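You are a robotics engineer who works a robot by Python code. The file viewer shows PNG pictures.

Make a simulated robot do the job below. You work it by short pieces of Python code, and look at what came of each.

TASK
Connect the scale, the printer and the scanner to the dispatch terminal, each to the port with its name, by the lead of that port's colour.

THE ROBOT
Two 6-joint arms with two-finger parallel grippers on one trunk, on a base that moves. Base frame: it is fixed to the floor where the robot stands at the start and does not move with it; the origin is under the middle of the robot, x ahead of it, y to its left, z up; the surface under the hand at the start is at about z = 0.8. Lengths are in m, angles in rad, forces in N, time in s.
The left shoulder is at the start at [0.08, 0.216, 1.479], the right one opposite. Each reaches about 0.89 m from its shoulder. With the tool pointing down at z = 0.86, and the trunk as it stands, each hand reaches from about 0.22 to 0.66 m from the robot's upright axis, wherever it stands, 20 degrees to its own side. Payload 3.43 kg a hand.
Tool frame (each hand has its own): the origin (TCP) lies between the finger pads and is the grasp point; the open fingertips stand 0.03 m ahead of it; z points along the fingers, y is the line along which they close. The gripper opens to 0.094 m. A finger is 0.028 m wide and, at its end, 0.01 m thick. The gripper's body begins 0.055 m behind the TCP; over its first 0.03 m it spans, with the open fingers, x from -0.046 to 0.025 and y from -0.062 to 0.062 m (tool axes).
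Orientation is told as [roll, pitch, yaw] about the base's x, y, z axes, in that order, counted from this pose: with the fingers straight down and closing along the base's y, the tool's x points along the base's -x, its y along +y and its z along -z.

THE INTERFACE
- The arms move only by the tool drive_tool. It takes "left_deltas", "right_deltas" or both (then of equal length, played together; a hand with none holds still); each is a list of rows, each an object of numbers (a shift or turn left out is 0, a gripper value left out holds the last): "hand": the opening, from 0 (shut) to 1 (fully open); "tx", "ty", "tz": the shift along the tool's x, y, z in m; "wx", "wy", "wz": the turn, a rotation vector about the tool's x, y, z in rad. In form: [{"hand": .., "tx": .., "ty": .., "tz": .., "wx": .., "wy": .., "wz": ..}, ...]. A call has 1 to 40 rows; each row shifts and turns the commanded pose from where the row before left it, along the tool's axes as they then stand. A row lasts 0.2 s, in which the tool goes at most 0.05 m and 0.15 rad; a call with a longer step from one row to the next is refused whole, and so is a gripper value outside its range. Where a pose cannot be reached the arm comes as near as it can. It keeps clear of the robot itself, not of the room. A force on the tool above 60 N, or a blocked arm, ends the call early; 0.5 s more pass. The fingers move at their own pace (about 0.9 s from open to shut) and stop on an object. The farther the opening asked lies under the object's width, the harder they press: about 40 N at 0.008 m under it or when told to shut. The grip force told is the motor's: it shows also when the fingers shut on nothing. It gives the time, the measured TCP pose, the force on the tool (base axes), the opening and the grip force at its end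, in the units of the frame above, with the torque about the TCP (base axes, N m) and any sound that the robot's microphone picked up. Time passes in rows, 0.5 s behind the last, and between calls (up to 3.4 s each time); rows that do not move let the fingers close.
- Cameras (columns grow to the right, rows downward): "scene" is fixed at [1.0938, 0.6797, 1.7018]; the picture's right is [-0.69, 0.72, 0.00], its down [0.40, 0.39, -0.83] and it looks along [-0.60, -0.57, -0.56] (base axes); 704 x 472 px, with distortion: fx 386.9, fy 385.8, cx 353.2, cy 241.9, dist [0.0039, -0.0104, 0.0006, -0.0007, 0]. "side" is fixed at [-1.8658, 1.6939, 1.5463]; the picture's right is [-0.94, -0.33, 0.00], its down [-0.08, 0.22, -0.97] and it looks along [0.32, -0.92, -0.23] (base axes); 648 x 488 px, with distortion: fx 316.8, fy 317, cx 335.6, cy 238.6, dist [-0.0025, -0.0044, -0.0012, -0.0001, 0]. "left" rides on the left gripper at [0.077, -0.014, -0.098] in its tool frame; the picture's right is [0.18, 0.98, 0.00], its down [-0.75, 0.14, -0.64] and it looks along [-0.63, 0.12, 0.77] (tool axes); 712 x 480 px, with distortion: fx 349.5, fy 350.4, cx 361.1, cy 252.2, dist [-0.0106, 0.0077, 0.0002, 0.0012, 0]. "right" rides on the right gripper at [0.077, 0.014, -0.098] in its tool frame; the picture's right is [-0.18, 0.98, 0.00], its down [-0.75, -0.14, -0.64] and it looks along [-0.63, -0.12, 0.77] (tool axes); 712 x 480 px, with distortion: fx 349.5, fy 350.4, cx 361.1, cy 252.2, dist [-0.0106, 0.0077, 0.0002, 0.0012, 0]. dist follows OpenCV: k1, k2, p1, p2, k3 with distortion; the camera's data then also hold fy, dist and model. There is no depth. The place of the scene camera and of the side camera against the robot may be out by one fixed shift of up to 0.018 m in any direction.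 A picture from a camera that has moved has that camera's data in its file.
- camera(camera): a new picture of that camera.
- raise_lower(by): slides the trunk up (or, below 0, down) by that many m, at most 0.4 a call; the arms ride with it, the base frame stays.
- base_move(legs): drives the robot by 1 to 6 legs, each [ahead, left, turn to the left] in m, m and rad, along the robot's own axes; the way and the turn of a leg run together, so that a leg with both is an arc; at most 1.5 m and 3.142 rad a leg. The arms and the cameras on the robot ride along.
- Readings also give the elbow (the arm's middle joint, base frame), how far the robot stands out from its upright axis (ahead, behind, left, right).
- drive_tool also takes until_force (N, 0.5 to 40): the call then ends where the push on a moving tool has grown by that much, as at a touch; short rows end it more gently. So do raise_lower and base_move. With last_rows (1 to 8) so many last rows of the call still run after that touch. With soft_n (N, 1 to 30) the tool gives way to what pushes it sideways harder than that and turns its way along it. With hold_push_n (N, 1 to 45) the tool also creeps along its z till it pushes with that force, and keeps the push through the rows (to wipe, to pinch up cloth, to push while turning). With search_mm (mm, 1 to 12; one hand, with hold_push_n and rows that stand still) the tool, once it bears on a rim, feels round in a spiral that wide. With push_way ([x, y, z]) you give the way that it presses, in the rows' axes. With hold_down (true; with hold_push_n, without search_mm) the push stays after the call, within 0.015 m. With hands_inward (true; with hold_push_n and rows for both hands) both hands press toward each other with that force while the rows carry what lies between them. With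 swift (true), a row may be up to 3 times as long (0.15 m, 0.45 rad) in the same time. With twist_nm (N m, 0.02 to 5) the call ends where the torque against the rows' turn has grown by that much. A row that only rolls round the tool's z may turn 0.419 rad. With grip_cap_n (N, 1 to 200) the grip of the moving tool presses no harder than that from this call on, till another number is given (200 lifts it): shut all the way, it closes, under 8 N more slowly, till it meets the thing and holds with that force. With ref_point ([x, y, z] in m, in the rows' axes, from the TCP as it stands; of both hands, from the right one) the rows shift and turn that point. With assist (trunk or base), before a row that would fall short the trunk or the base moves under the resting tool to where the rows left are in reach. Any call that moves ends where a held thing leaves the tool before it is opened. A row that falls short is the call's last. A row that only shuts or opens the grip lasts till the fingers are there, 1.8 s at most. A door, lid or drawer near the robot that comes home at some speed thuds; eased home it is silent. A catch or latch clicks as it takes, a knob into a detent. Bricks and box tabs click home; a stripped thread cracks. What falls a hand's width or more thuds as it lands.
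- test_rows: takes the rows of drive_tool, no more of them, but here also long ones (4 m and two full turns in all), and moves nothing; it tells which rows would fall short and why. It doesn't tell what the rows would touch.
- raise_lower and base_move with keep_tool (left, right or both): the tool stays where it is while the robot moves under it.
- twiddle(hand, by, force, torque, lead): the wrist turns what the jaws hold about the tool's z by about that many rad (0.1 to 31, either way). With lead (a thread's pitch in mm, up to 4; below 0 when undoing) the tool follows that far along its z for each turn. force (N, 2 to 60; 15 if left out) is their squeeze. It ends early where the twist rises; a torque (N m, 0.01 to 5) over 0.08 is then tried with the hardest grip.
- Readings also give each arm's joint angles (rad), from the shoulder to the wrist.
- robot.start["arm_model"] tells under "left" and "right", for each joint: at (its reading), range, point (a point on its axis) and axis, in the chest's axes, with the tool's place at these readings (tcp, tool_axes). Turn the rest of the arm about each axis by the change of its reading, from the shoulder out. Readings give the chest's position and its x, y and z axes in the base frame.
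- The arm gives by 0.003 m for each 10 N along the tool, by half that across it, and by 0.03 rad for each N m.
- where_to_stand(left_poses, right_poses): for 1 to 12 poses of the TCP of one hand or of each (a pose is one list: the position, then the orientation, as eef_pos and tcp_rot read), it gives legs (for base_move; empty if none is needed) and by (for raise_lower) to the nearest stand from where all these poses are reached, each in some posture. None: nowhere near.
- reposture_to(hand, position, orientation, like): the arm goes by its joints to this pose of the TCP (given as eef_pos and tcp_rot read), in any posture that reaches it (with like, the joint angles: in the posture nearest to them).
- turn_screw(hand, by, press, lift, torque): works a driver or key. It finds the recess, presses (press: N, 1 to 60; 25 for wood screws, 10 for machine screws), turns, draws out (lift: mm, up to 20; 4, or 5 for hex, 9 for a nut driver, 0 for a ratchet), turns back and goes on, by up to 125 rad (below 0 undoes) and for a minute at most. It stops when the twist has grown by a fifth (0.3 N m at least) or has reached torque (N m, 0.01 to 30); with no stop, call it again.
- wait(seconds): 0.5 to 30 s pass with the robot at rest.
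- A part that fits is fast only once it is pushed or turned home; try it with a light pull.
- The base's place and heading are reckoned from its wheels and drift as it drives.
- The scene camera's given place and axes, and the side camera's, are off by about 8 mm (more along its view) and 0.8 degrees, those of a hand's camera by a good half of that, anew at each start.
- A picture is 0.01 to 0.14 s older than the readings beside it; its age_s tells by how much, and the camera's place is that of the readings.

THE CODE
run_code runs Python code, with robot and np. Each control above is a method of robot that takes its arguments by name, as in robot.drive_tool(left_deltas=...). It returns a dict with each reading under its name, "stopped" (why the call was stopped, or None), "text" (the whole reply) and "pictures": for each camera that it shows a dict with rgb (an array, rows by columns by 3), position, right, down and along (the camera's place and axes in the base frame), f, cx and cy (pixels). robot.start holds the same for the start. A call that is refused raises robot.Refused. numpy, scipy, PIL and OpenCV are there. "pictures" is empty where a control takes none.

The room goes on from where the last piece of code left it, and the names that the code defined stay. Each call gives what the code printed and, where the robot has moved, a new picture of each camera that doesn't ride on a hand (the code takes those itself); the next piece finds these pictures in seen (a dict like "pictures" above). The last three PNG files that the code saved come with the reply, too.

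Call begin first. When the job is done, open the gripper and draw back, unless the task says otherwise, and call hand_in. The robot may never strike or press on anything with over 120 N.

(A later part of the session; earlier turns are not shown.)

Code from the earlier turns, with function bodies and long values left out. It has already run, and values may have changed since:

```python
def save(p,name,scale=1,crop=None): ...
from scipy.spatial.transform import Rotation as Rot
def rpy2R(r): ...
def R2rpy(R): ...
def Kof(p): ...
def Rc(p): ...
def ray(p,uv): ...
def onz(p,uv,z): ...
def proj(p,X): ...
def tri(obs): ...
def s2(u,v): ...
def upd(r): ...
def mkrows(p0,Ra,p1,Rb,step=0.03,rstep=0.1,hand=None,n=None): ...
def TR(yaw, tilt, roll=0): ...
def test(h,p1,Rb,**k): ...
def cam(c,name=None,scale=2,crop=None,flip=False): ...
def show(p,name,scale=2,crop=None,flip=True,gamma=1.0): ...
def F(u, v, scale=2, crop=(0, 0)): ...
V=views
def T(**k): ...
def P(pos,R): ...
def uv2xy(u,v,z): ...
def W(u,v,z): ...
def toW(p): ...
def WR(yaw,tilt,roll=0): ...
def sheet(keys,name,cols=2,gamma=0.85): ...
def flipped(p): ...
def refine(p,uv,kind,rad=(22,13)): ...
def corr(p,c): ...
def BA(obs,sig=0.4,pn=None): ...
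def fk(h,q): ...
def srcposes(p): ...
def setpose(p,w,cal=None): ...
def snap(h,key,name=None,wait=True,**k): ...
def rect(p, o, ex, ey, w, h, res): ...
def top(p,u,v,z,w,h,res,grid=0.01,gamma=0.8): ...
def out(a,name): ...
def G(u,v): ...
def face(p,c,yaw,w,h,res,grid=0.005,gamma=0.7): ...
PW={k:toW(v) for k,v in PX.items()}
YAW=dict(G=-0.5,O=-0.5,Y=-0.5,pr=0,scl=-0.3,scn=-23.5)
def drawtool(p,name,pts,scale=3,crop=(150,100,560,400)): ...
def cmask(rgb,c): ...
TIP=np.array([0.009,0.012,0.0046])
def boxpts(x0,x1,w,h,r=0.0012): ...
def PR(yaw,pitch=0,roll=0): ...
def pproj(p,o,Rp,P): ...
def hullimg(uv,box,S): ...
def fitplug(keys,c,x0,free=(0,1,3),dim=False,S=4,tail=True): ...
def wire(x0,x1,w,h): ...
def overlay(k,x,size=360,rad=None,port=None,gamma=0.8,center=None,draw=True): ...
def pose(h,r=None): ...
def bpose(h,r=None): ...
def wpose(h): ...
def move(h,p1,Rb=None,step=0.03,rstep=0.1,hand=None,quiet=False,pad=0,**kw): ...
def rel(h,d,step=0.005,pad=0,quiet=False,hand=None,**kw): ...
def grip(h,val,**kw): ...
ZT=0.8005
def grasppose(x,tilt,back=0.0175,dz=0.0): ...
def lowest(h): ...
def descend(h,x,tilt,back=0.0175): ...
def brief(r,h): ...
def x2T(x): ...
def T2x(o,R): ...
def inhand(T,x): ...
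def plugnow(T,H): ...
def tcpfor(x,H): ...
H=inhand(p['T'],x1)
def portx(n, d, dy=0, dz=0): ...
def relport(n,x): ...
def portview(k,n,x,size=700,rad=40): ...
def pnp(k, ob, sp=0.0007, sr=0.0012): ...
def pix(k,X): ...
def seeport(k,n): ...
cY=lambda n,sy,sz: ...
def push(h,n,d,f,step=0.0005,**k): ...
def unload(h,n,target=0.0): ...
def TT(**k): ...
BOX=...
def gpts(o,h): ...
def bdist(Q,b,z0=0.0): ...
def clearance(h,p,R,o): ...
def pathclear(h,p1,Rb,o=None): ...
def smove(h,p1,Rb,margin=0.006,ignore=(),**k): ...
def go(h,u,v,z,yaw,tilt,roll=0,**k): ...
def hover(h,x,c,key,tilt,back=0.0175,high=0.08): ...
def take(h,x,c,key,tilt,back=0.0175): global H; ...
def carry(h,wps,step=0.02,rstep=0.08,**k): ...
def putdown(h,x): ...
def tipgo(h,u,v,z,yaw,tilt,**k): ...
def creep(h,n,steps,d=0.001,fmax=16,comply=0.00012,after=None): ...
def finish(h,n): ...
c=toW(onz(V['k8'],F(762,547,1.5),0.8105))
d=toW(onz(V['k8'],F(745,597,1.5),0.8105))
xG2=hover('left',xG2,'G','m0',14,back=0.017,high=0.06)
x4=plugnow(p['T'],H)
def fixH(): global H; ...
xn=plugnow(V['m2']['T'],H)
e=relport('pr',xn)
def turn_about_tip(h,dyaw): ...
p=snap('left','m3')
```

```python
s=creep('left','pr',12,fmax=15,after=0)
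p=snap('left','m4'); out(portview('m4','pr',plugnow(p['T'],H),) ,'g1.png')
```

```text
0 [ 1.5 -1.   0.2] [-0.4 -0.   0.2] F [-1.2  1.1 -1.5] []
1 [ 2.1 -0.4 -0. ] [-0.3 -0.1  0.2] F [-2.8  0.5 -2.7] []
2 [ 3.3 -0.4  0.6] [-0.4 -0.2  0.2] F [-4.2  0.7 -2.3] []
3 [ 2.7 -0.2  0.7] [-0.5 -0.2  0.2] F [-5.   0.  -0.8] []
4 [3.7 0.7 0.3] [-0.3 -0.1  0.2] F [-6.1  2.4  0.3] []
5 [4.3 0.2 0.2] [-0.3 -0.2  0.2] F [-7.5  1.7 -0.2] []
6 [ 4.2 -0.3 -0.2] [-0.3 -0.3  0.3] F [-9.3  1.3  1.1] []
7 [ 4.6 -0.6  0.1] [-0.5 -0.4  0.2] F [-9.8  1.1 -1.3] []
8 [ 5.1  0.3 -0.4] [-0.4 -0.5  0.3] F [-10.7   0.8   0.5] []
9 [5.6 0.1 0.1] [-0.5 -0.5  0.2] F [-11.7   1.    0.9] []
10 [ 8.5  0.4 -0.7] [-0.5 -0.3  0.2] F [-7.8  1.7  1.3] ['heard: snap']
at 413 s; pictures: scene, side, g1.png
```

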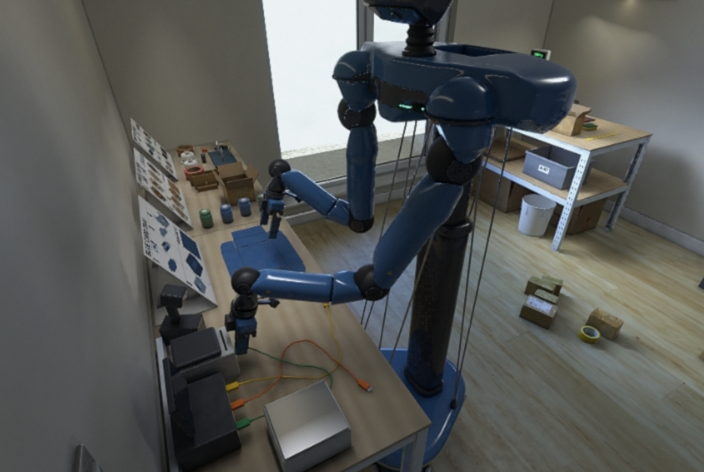

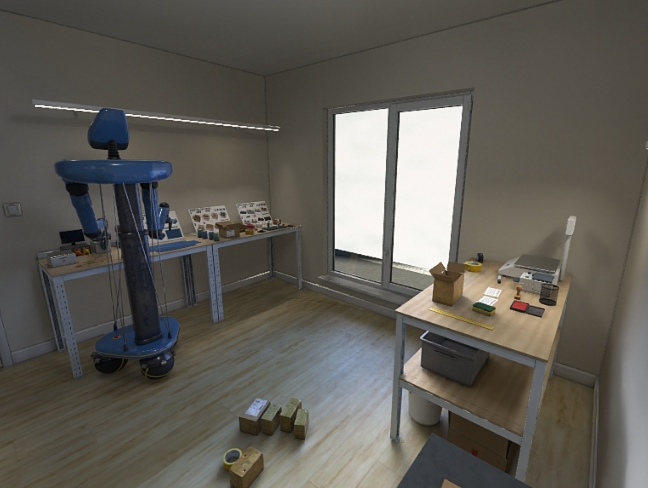

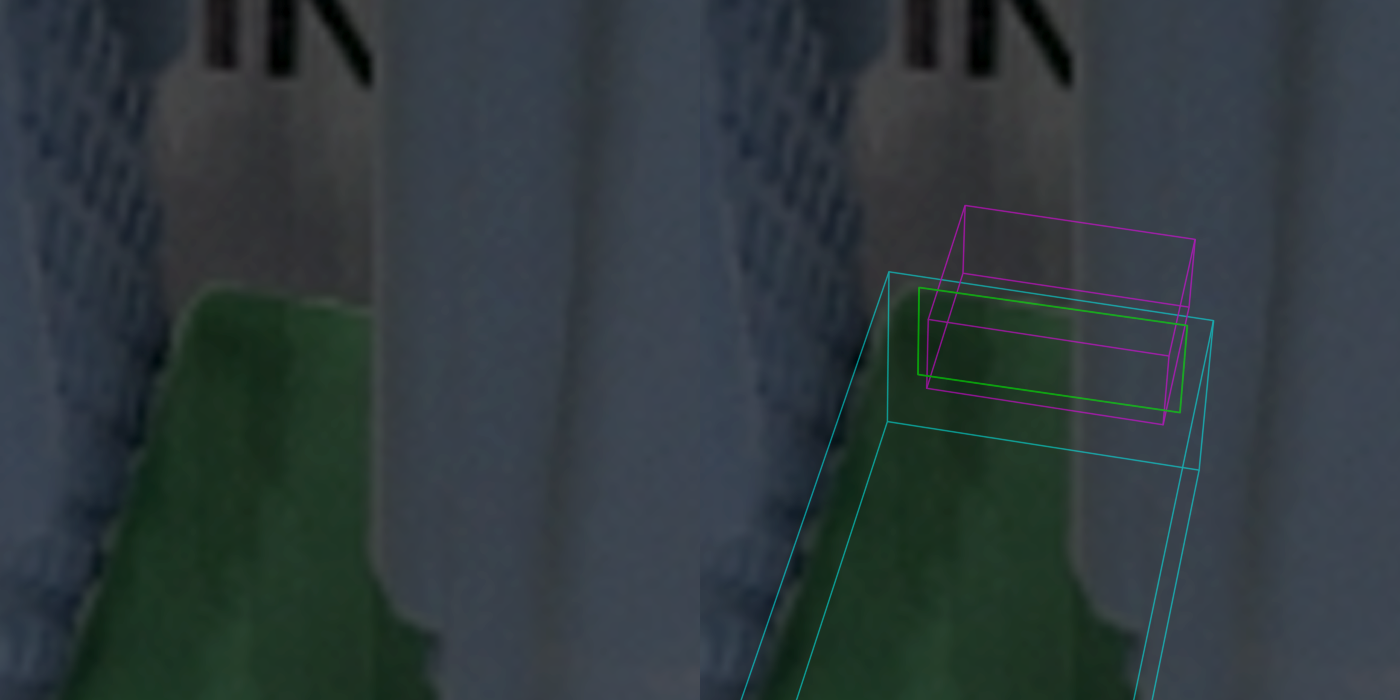

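```python
s=creep('left','pr',6,fmax=13)
finish('left','pr')
rel('left',[-0.02,0,0.03],step=0.01,quiet=True)
go('left',0.69,0.19,0.94,20,14,hand=0.9)
snap('left','m5','m5.png',scale=1.3)
go('left',0.50,0.36,0.96,20,14)
snap('left','m6','m6.png',scale=1.3)
go('left',0.47,0.41,0.92,90,12)
snap('left','m7','m7.png',scale=1.3)
```

```text
0 [ 8.5  0.3 -0.7] [-0.5 -0.3  0.2] F [-8.   1.7  1.8] []
1 [ 9.5 -0.5 -0.3] [-0.6 -0.4  0.2] F [-8.7  1.7  1.3] []
2 [ 9.9  0.2 -0.5] [-0.5 -0.5  0.1] F [-11.   -0.2   1.2] []
3 [10.2  0.5 -0.1] [-0.5 -0.6  0.2] F [-11.4  -1.2  -0.3] []
4 [11.7  0.4 -0.5] [-0.4 -0.6  0.2] F [-13.    0.7   1.2] []
  unload [-12.6   0.5   0.8] [11.68  0.38 -0.54]
  unload [-4.  -0.5 -1.9] [11.5  -0.19  0.07]
  unload [-1.1  0.2 -1.5] [11.62  0.26 -0.01]
  unload [-0.6 -0.5 -2.5] [12.09 -0.02  0.62]
  unload [ 1.3 -0.9 -1.1] [11.83  0.15  0.43]
  unload [ 3.6 -1.9 -0.1] [11.76  0.51  0.03]
left W [0.7396 0.1954 0.8683] ytr [-0.2 13.9  0. ] F [ 0.2 -0.2 -0.1] T [-0.02 -0.01  0.  ] open 0.0307 grip 0.1
left W [0.7361 0.1943 0.8988] ytr [-0.1 14.  -0. ] F [-0.   0.4  0.4] T [-0.02  0.02  0.  ] open 0.0307 grip 0.1
left W [0.6898 0.1903 0.939 ] ytr [20.2 14.  -0.1] F [ 0.1 -0.2  0.5] T [ 0.02  0.01 -0.02] open 0.0848 grip 0.0
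left W [0.4994 0.362  0.9613] ytr [20.1 14.1 -0.2] F [-0.1 -0.6 -0.6] T [-0.02 -0.01 -0.02] open 0.0848 grip 0.0
left W [0.4706 0.4093 0.9191] ytr [89.9 12.   0. ] F [-0.  -1.4 -0.7] T [-0.02  0.   -0.04] open 0.0848 grip 0.1
at 437 s; pictures: scene, side, m5.png, m6.png, m7.png
```

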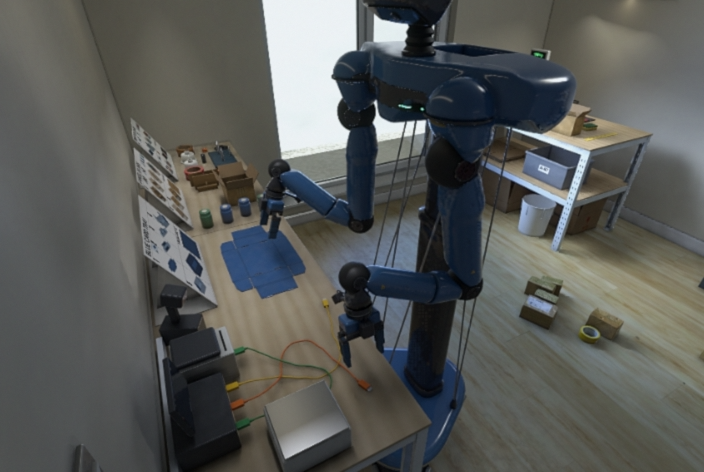

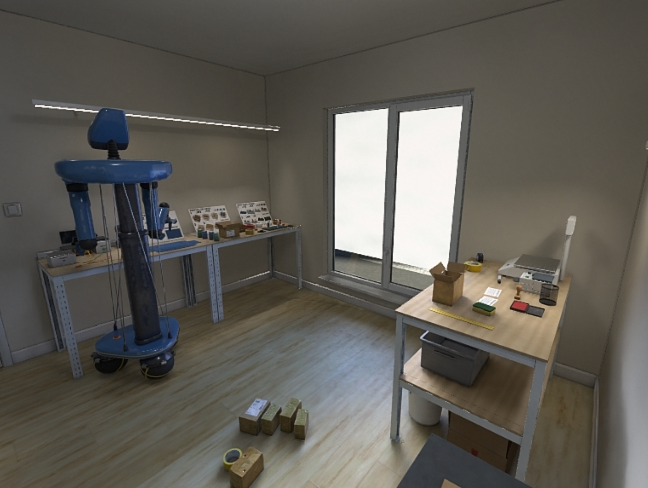

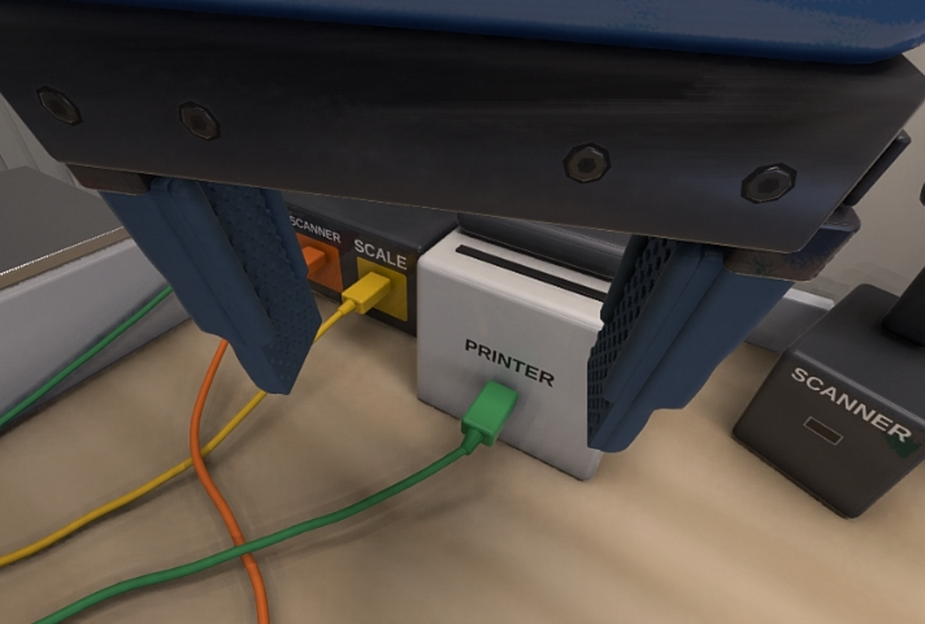

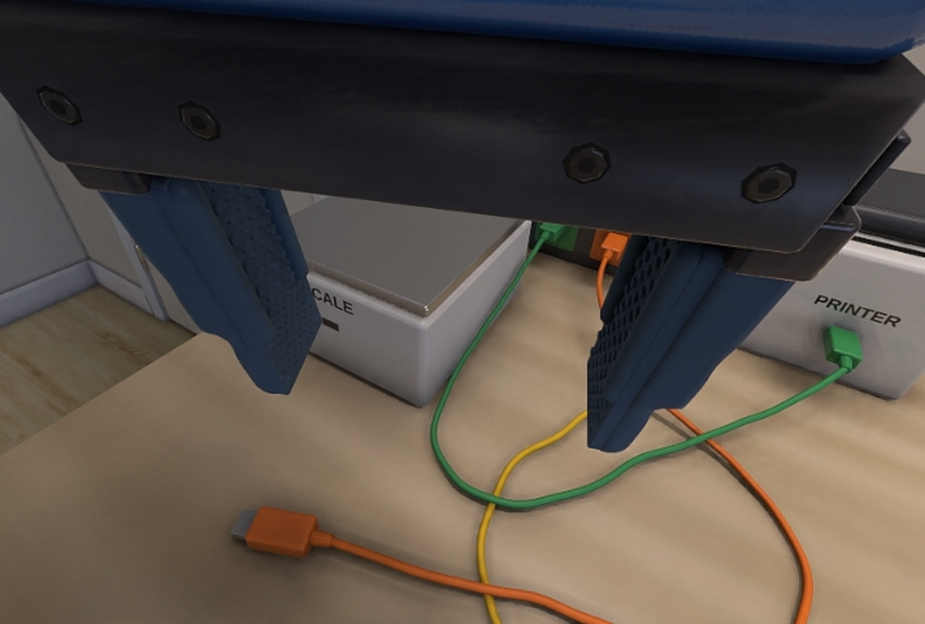

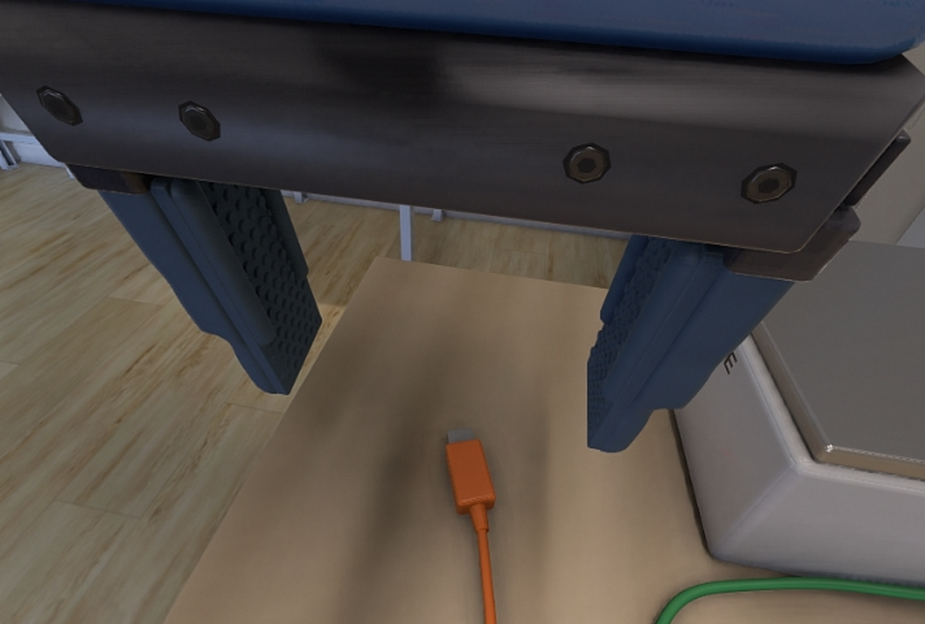

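```python
BOX['printer'][0]=0.7625
go('right',0.66,-0.05,1.02,20,35); snap('right','n0')
go('right',0.70,0.10,1.04,-25,30); snap('right','n1')
go('right',0.74,0.00,1.08,15,22,margin=0.0); snap('right','n2')
go('right',0.66,0.04,0.96,-5,40); snap('right','n3')
sheet(['n0','n1','n2','n3'],'s1.png',gamma=0.7)
go('right',0.52,-0.20,0.98,0,18)
```

```text
right W [ 0.6598 -0.0499  1.0208] ytr [19.9 34.9  0.2] F [-0.   0.3  0.3] T [-0.   -0.02 -0.03] open 0.0939 grip 0.2
right W [0.7017 0.1011 1.0406] ytr [-25.1  30.4   0.2] F [0.2 0.9 0.5] T [-0.   -0.02  0.  ] open 0.0939 grip 0.0
Traceback (most recent call last):
  File "code58", line 5, in <module>
    go('right',0.74,0.00,1.08,15,22,margin=0.0); snap('right','n2')
    ~~^^^^^^^^^^^^^^^^^^^^^^^^^^^^^^^^^^^^^^^^^
  File "code30", line 39, in go
    def go(h,u,v,z,yaw,tilt,roll=0,**k): return smove(h,W(u,v,z),WR(yaw,tilt,roll),**k)
                                                ~~~~~^^^^^^^^^^^^^^^^^^^^^^^^^^^^^^^^^^
  File "code30", line 37, in smove
    if bad: raise RuntimeError('too close %s'%bad)
            ^^^^^^^^^^^^^^^^^^^^^^^^^^^^^^^^^^^^^^
RuntimeError: too close {'board': np.float64(-0.0163)}
at 442 s; pictures: scene, side
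```

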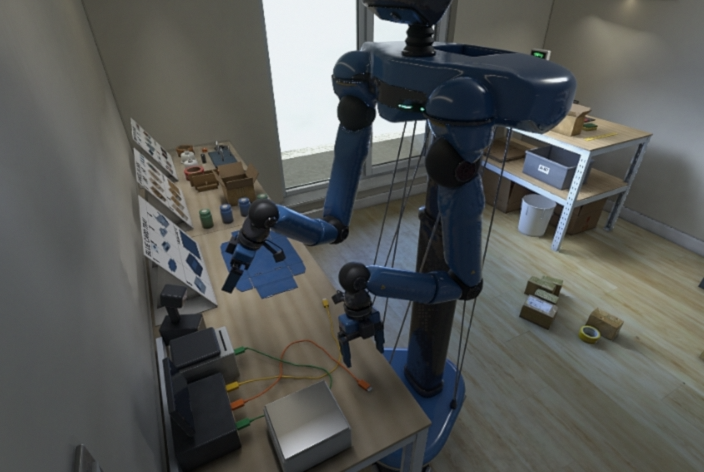

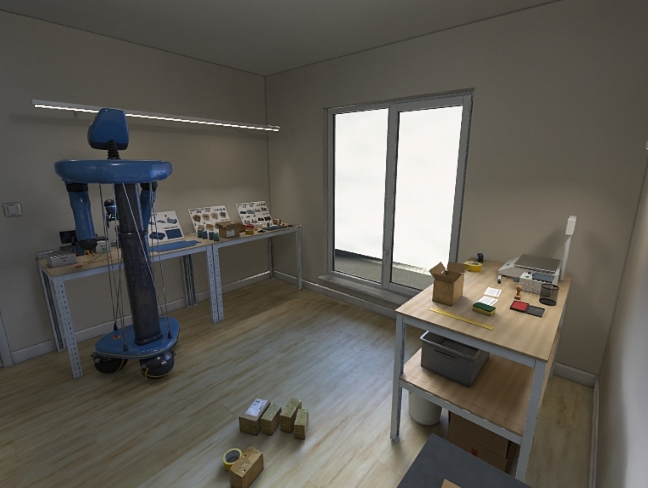

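```python
go('right',0.68,0.05,1.08,-10,55); snap('right','n2')
go('right',0.66,-0.10,1.02,35,50); snap('right','n3')
sheet(['n0','n1','n2','n3'],'s1.png',gamma=0.7)
go('right',0.52,-0.20,0.98,0,18)
```

```text
right W [0.6778 0.0487 1.0786] ytr [-9.7 54.9 -0.4] F [-1.1  0.2  0.2] T [0.01 0.   0.  ] open 0.0939 grip 0.1
right W [ 0.6628 -0.0999  1.0187] ytr [35.  50.3  0.4] F [ 0.1 -0.7  0.1] T [ 0.03  0.01 -0.01] open 0.0939 grip 0.1
right W [ 0.5177 -0.1982  0.9823] ytr [ 0.1 18.1 -0.6] F [0.2 0.9 0. ] T [ 0.03 -0.01  0.03] open 0.0939 grip 0.0
at 449 s; pictures: scene, side, s1.png
```

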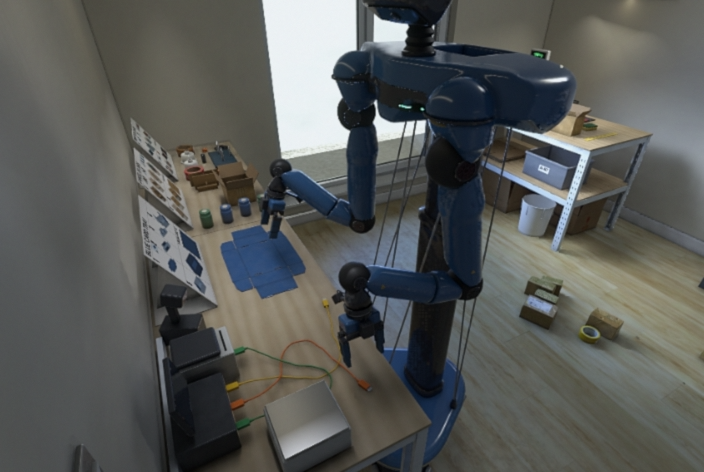

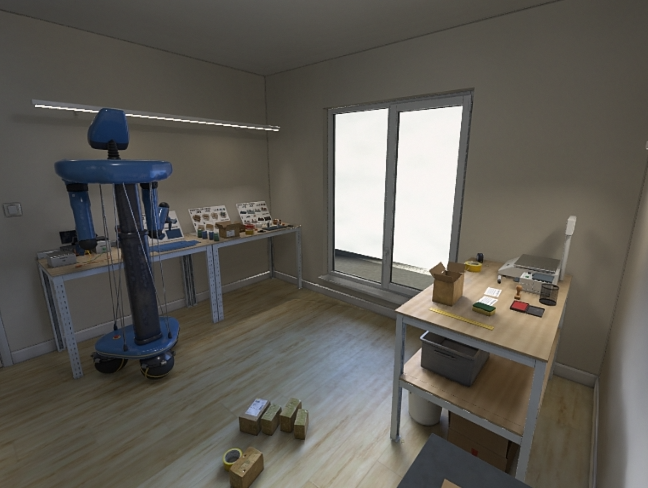

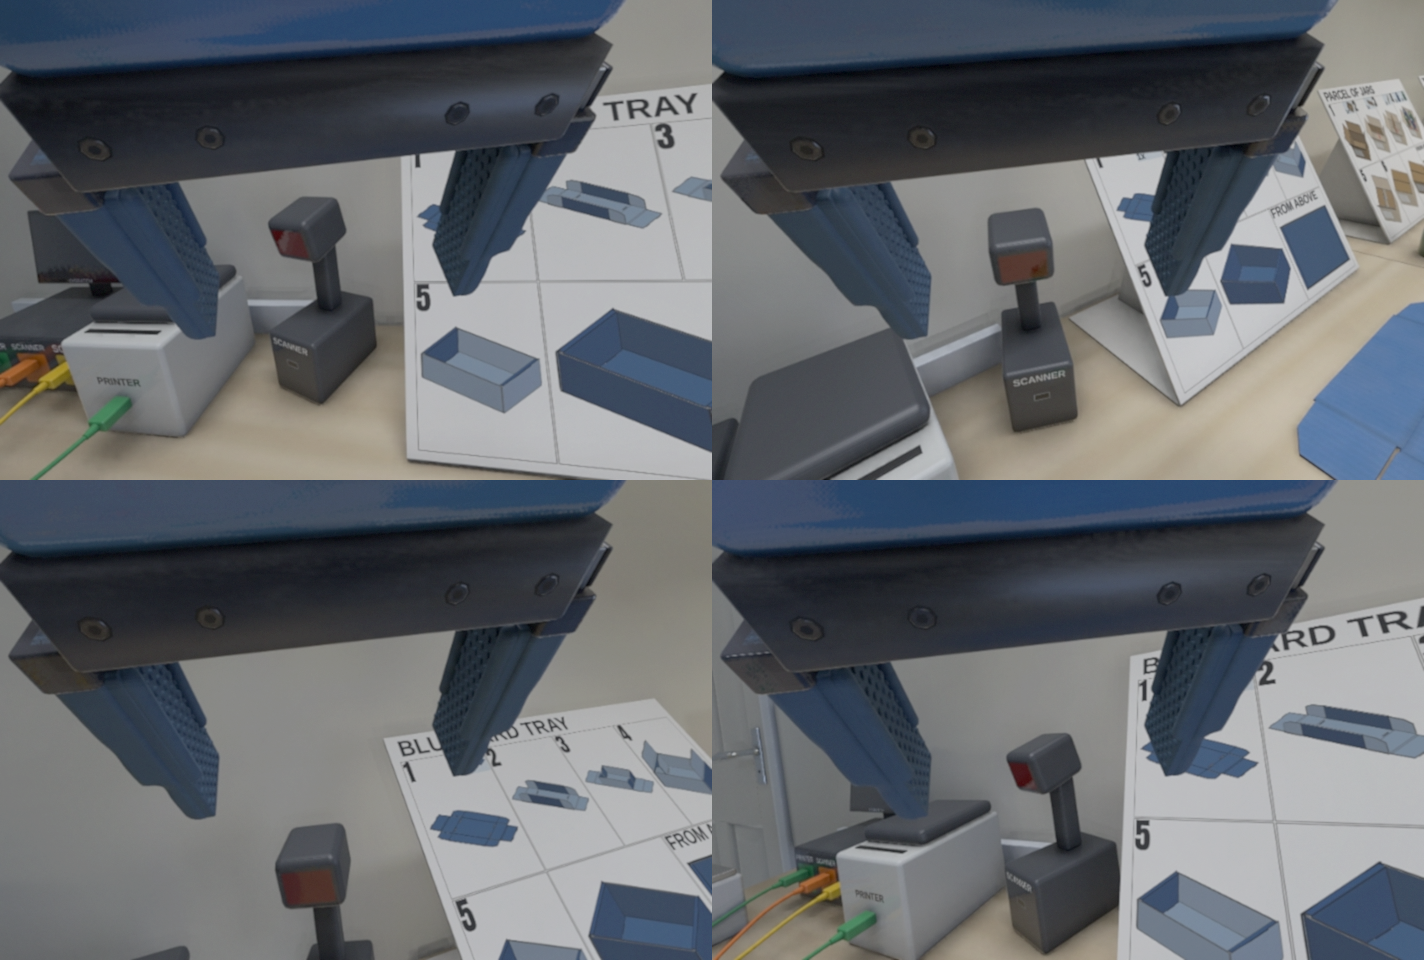

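```python
Rs=PR(YAW['scn'])
def sf(X): return (X-[PW['scn'][0],PW['scn'][1],0])@Rs
for n,k in dict(tfl=dict(n0=(270,218),n1=(278,245),n3=(296,273)),tfr=dict(n0=(300,228),n1=(338,240),n3=(322,278)),tbr=dict(n0=(338,202),n1=(328,209),n3=(359,257)),tbl=dict(n0=(305,197),n1=(278,214),n3=(331,254)),baseBRtop=dict(n0=(372,300),n1=(344,303),n3=(404,362))).items():
    X,e=TT(**k); print(n,X,sf(X),e)
print('board top',TT(n2=(385,258),n3=(419,177)),'bottom',TT(n0=(407,460),n1=(469,404)))
print('rail',toW(onz(V['n1'],G(240,385),0.8005)),toW(onz(V['n0'],G(262,334),0.8005)))
c=PW['scn']+Rs@np.array([0.05,-0.025,0.06])
out(np.hstack([face(V[k],c,YAW['scn']+90,0.16,0.22,0.0003,0.01) for k in ('n0','n3')]),'g1.png')
```

```text
tfl [0.8545 0.0665 0.9829] [0.0223 0.0244 0.9829] [0.0008 0.0004 0.001 ]
tfr [0.8328 0.0239 0.979 ] [ 0.0193 -0.0233  0.979 ] [0.0037 0.0019 0.0027]
tbr [0.8806 0.0025 0.9908] [ 0.0717 -0.0238  0.9908] [0.0013 0.0017 0.0008]
tbl [0.898  0.0453 0.9945] [0.0707 0.0223 0.9945] [0.0029 0.0009 0.0023]
baseBRtop [ 0.9072 -0.0185  0.8679] [ 0.1045 -0.0325  0.8679] [0.0013 0.0006 0.0018]
board top (array([ 0.9095, -0.0637,  1.0643]), array([0.0009, 0.0009])) bottom (array([ 0.7618, -0.0609,  0.8043]), array([0.001, 0.001]))
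rail [0.9383 0.1086 0.8005] [0.9341 0.145  0.8005]
at 449 s; pictures: g1.png
```

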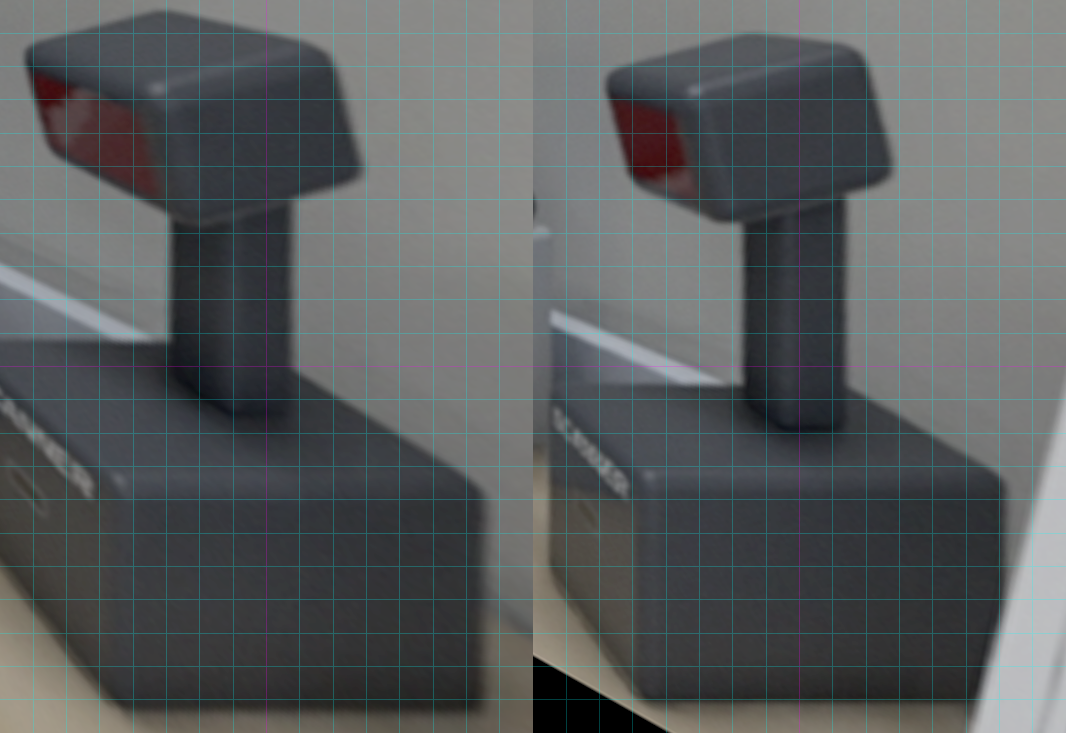

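```python
del BOX['board']
_cl=clearance
def clearance(h,p,R,o):
    Q=toW(p+gpts(o,h)@R.T); D={k:bdist(Q,b) for k,b in BOX.items()}
    Qs=sf(Q); D['scanner']=min(bdist(Qs,[0,0.11,-0.031,0.031,0.872]),bdist(Qs,[0.016,0.082,-0.026,0.026,0.997],0.94),bdist(Qs,[0.045,0.075,-0.012,0.012,0.95]))
    nb=np.array([-0.26,0,0.148]);nb/=np.linalg.norm(nb); dn=(Q-[0.7618,0,0.8043])@nb
    D['board']=np.maximum(np.maximum(dn,Q[:,1]+0.06),Q[:,2]-1.066).min()
    D['table']=Q[:,2].min()-ZT
    return D
xA=fitplug(['m7','m6'],'O',[0.472,0.455,0.8055,109]); print(xA)
r=upd(robot.raise_lower(by=0.10)); print(r['chest position'])
def pathrows(h,poses,step=0.03,rstep=0.12):
    p0,Ra=bpose(h); rows=[]
    for p1,Rb in poses: rows+=mkrows(p0,Ra,p1,Rb,step,rstep,n=1); p0,Ra=p1,Rb
    return rows
def flipx(x): # the same plug seen from its other end
    c=np.array(x[:3])+PR(x[3])@np.array([-0.0325,0,0]); return np.array([*c,x[3]-180,0,0])
pg,Rg=grasppose(flipx(xA),2); Hn=inhand((pg,Rg),xA)
wpsA=[(0.465,0.45,0.845,112),(0.43,0.37,0.89,150),(0.42,0.25,0.915,190),(0.46,0.13,0.905,235),(0.54,0.05,0.865,270),(0.60,0.04,0.83,285)]
poses=[(W(0.47,0.43,0.98),WR(10,10)),grasppose(flipx(xA),2,dz=0.06),(pg,Rg)]+[tcpfor(np.array([*w,0,0]),Hn) for w in wpsA]
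print(robot.test_rows(left_deltas=pathrows('left',poses))['text'])
```

```text
[  0.4759   0.4484   0.8055 111.7143   0.       0.    ]
[0.2277, 0.1197, 1.479]
every row is in reach
at 451 s; pictures: scene, side
```

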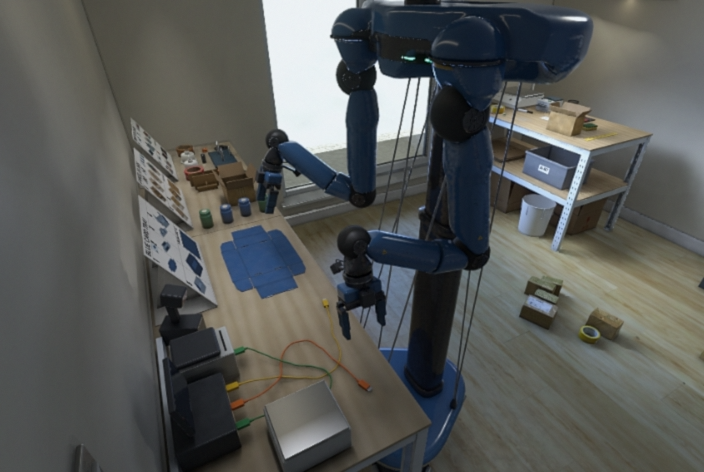

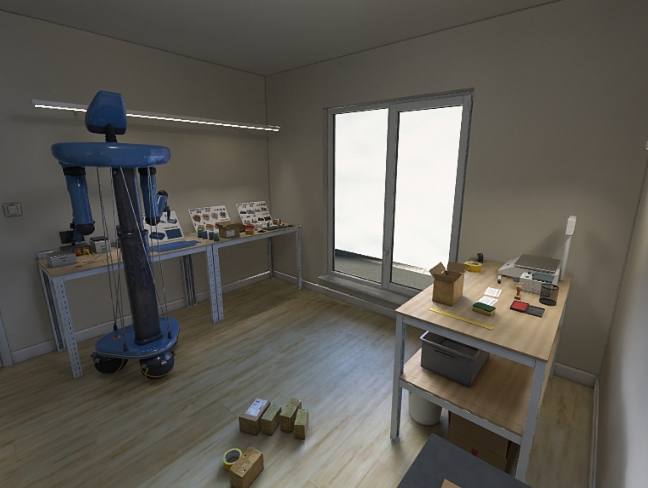

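```python
go('left',0.47,0.43,0.98,10,10,hand=0.4,rstep=0.13)
smove('left',*grasppose(flipx(xA),2,dz=0.06),rstep=0.13,quiet=True)
smove('left',*grasppose(flipx(xA),2,dz=0.018),step=0.015,until_force=6,quiet=True)
snap('left','o0','o0.png',scale=1.2); xA=fitplug(['o0'],'O',xA); print(xA); out(overlay('o0',xA,450),'g1.png')
```

```text
left W [0.47   0.4308 0.9808] ytr [ 9.7 10.4 -0. ] F [ 0.3  0.1 -0.5] T [ 0.01  0.   -0.03] open 0.0379 grip 0.0
[  0.4761   0.4461   0.8055 110.5986   0.       0.    ]
at 459 s; pictures: scene, side, o0.png, g1.png
```

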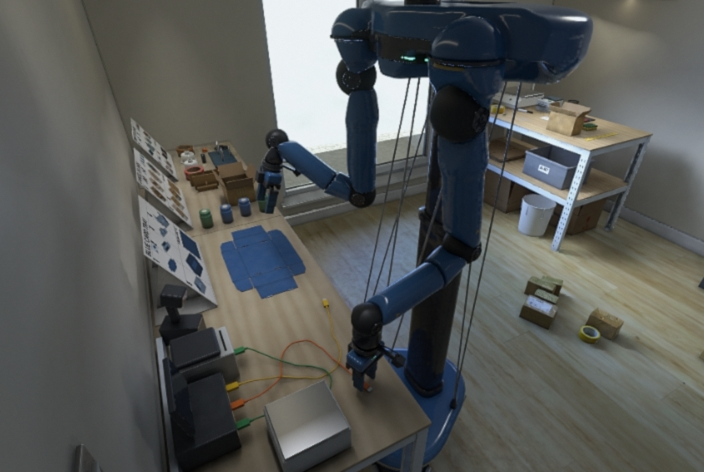

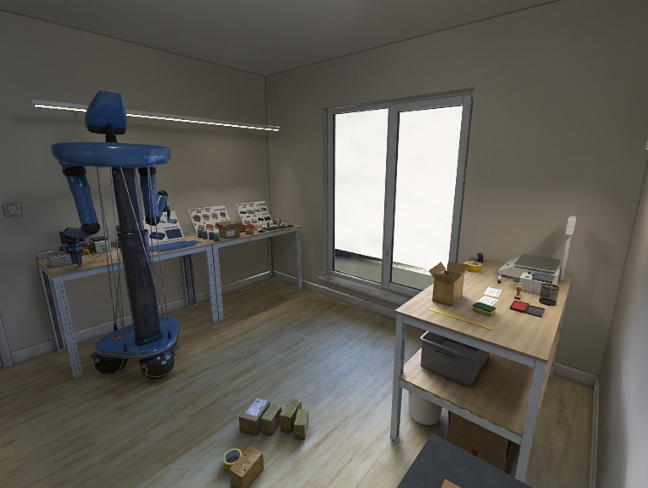

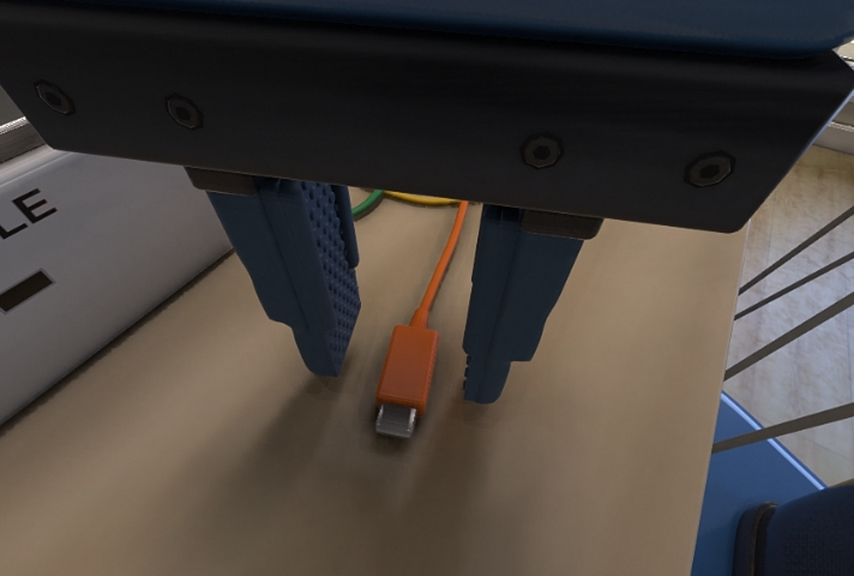

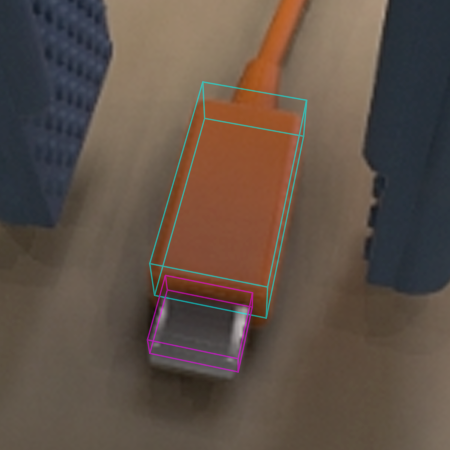

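```python
xA[:3]+=PR(xA[3])@np.array([0.002,0,0])
descend('left',flipx(xA),2); rel('left',[0,0,0.0013],quiet=True); r=grip('left',0.0)
assert 0.0135<r['left_opening']<0.018
H=inhand(bpose('left'),xA)
carry('left',wpsA[:3])
snap('left','o1')
carry('left',wpsA[3:])
snap('left','o2'); sheet(['o1','o2'],'s1.png')
```

```text
lowest before 0.8052501822374967
left W [0.4818 0.4344 0.8303] ytr [-69.4   2.1   0. ] F [-0.8 -0.3  0.3] T [-0.    0.04 -0.03] open 0.0379 grip 0.1
    ["stopped in row 11 (left hand): the force on the tool changed by as much as was asked; the commanded pose now lies on the row's line, as far along as the tool got"]
lowest at touch 0.7998473412580801
left W [0.4818 0.4343 0.8312] ytr [-69.4   2.1   0. ] F [-0.3 -0.2 -1.2] T [ 0.04 -0.04 -0.02] open 0.0157 grip 40.3
Traceback (most recent call last):
  File "code63", line 6, in <module>
    carry('left',wpsA[:3])
    ~~~~~^^^^^^^^^^^^^^^^^
  File "code32", line 10, in carry
    r=smove(h,*tcpfor(np.array(list(w)+[0]*(6-len(w)),float),H),step=step,rstep=rstep,quiet=True,**k)
  File "code30", line 37, in smove
    if bad: raise RuntimeError('too close %s'%bad)
            ^^^^^^^^^^^^^^^^^^^^^^^^^^^^^^^^^^^^^^
RuntimeError: too close {'table': np.float64(0.0018)}
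at 464 s; pictures: scene, side
```

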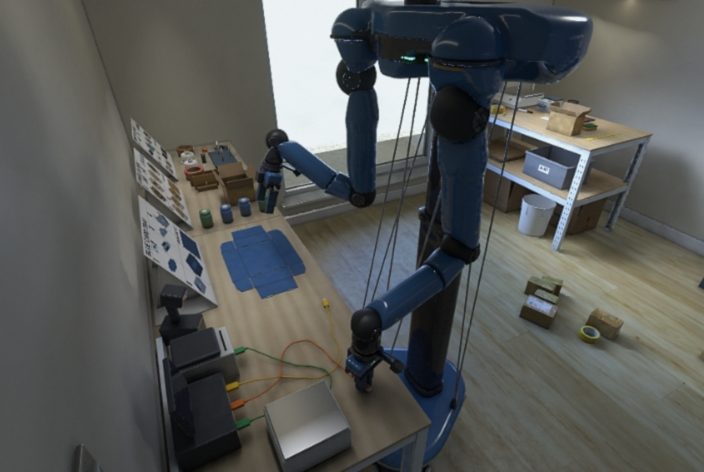

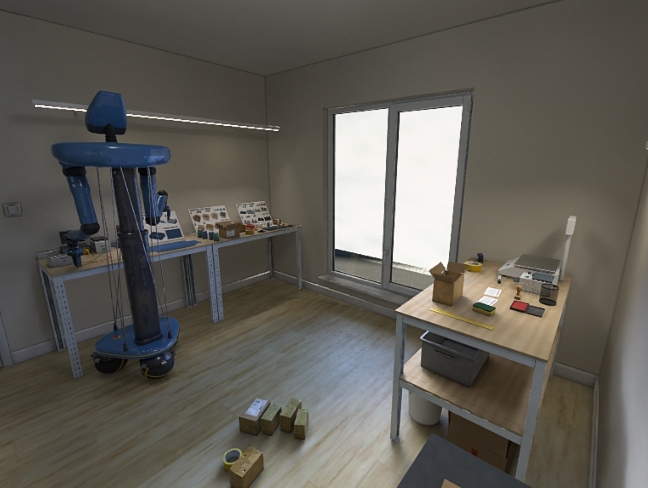

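```python
rel('left',[0,0,0.02],step=0.008,quiet=True)
carry('left',wpsA[:3])
snap('left','o1')
carry('left',wpsA[3:])
snap('left','o2'); sheet(['o1','o2'],'s1.png')
```

```text
at [  0.465   0.451   0.845 111.948  -0.032  -0.034] F [ 0.1  0.6 -0.6] 0.0157
  at [  0.429   0.368   0.891 149.906  -0.228   0.269] F [ 0.4 -0.4  0.4] 0.0157
  at [   0.421    0.25     0.912 -170.074    0.026   -0.168] F [0.7 0.2 0. ] 0.0159
  at [   0.46     0.131    0.906 -125.028   -0.155   -0.154] F [ 0.2  0.7 -0.6] 0.0159
  at [  0.541   0.049   0.866 -89.753  -0.      0.206] F [-0.2  0.2 -0.1] 0.0159
  at [  0.6     0.04    0.829 -75.18   -0.04    0.058] F [0.6 0.2 0.1] 0.0159
at 477 s; pictures: scene, side, s1.png
```

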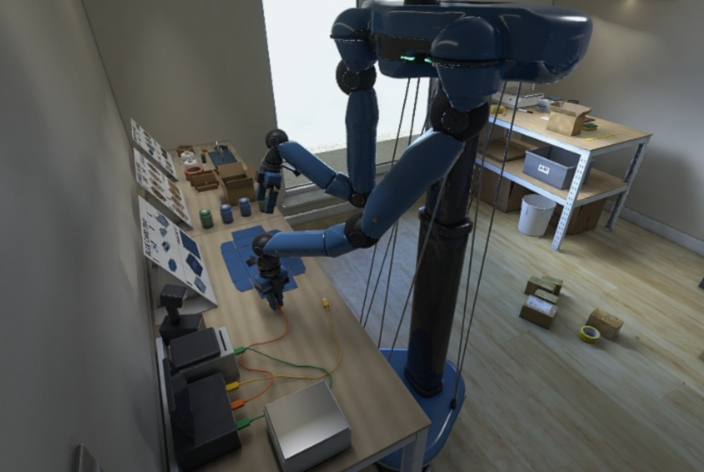

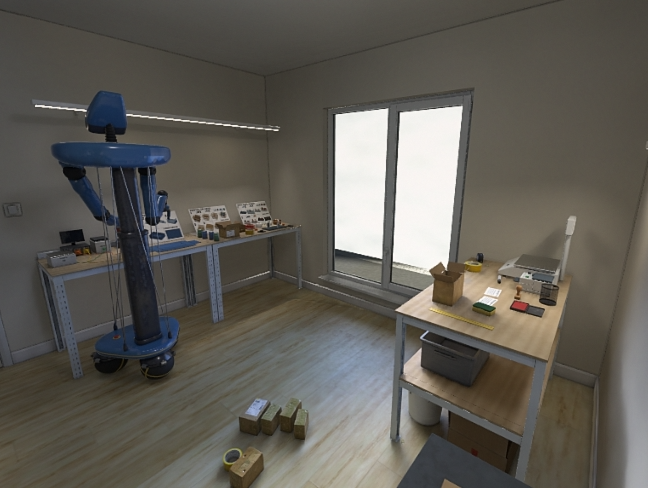

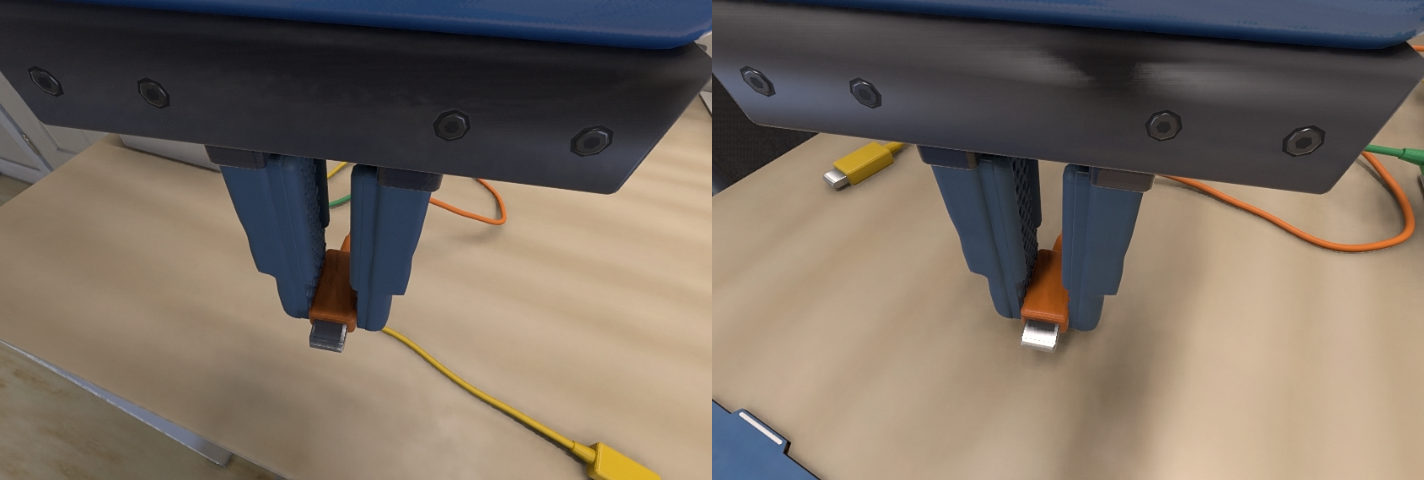

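```python
putdown('left',(0.60,0.04,285))
go('left',0.57,0.10,0.98,20,10,rstep=0.13)
go('left',0.58,0.09,1.02,-60,16,rstep=0.13)
r=upd(robot.raise_lower(by=-0.10)); print(r['chest position']); brief(r,'left')
snap('left','o3'); xA=fitplug(['o3'],'O',[0.60,0.04,0.8055,-75]); print(xA)
xA=hover('left',xA,'O','o4',16,high=0.05)
out(overlay('o4',xA,450),'g1.png'); sheet(['o3','o4'],'s1.png')
```

```text
left W [0.5937 0.0545 0.8312] ytr [105.4   2.2   0. ] F [-0.2  0.2  0.9] T [-0.01 -0.   -0.01] open 0.0158 grip 39.9
    ["stopped in row 11 (left hand): the force on the tool changed by as much as was asked; the commanded pose now lies on the row's line, as far along as the tool got"]
left W [0.5929 0.055  0.8313] ytr [105.3   1.9   0.4] F [-1.   0.1  0.4] T [-0.01  0.01  0.  ] open 0.038 grip 0.0
left W [0.5687 0.0997 0.9804] ytr [19.8  9.9  0.1] F [ 0.   0.5 -0.3] T [-0.    0.01 -0.01] open 0.0379 grip 0.0
left W [0.5821 0.0902 1.0194] ytr [-60.  16.  -0.] F [0.3 0.2 0.7] T [ 0.02 -0.   -0.01] open 0.0379 grip 0.1
[0.2283, 0.121, 1.3795]
left W [0.5822 0.0908 0.9215] ytr [-60.  16.  -0.] F [ 0.  -0.3 -0.4] T [ 0.   -0.01 -0.04] open 0.0379 grip 0.1
[  0.5986   0.062    0.8055 -52.5674   0.       0.    ]
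plug [  0.5888   0.0748   0.8055 -48.3035   0.       0.    ]
at 495 s; pictures: scene, side, g1.png, s1.png
```

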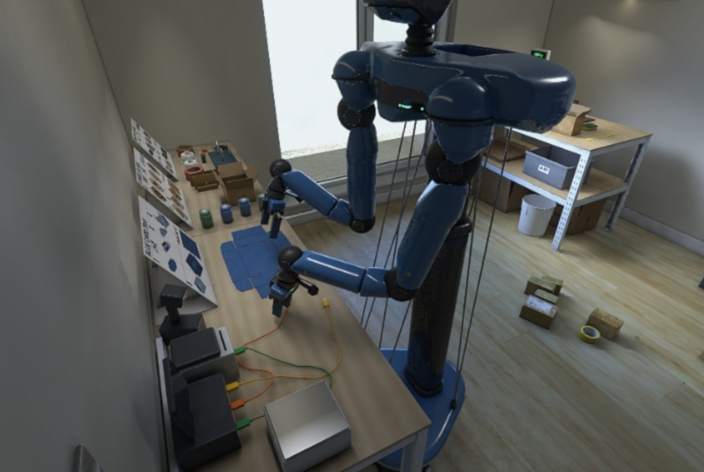

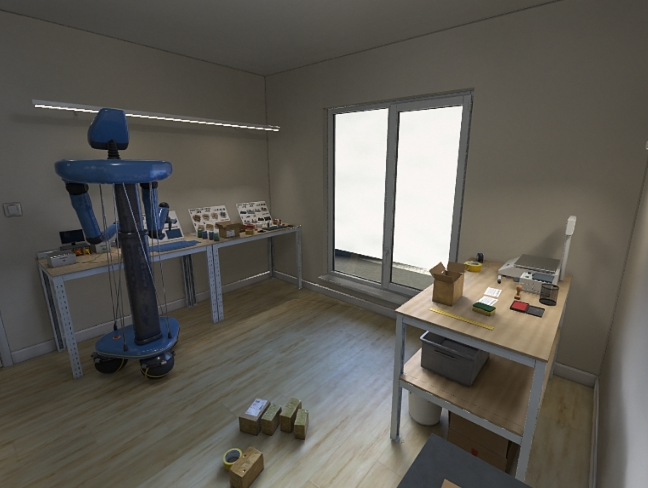

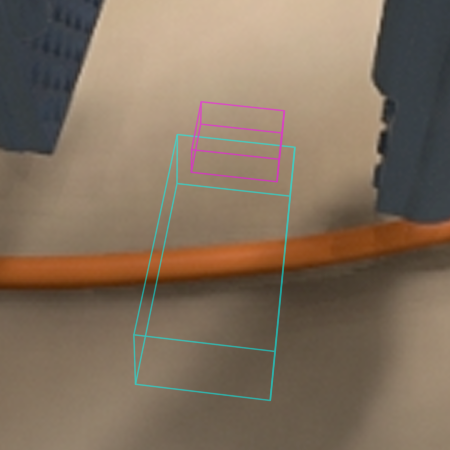

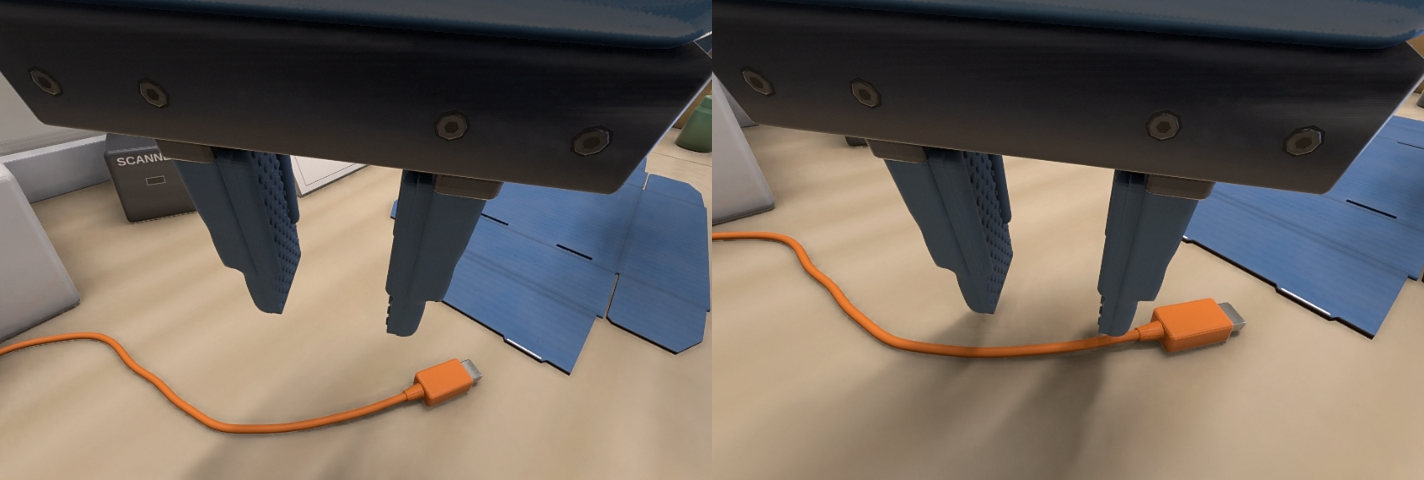

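```python
def guess(k,front,rear,scale=1):
    c=toW(onz(V[k],F(*front,scale),0.8105)); d=toW(onz(V[k],F(*rear,scale),0.8105)); return [c[0],c[1],0.8055,np.degrees(np.arctan2(*(c-d)[1::-1]))]
g=guess('o4',(1222-712,311),(1162-712,322)); print(g)
xA=fitplug(['o3','o4'],'O',g); print(xA)
rel('left',[0,0,0.04],step=0.01,quiet=True)
pg,Rg=grasppose(xA,16); Hn=inhand((pg,Rg),xA)
wps=[(0.57,0.02,0.85,-110),(0.66,0.01,0.86,-75),(0.73,0.06,0.85,-40),tuple(portx('scn',0.04)),tuple(portx('scn',-0.005))]
print(robot.test_rows(left_deltas=pathrows('left',[grasppose(xA,16,dz=0.05),(pg,Rg)]+[tcpfor(np.array(list(w)+[0]*(6-len(w))),Hn) for w in wps]))['text'])
xA=hover('left',xA,'O','o5',16,high=0.05)
out(overlay('o5',xA,450),'g1.png')
```

```text
[np.float64(0.5411088801287565), np.float64(0.02024039821753293), 0.8055, np.float64(-118.53665558692529)]
[   0.541     0.0189    0.8055 -117.8067    0.        0.    ]
every row is in reach
plug [   0.5412    0.0195    0.8055 -118.6741    0.        0.    ]
at 501 s; pictures: scene, side, g1.png
```

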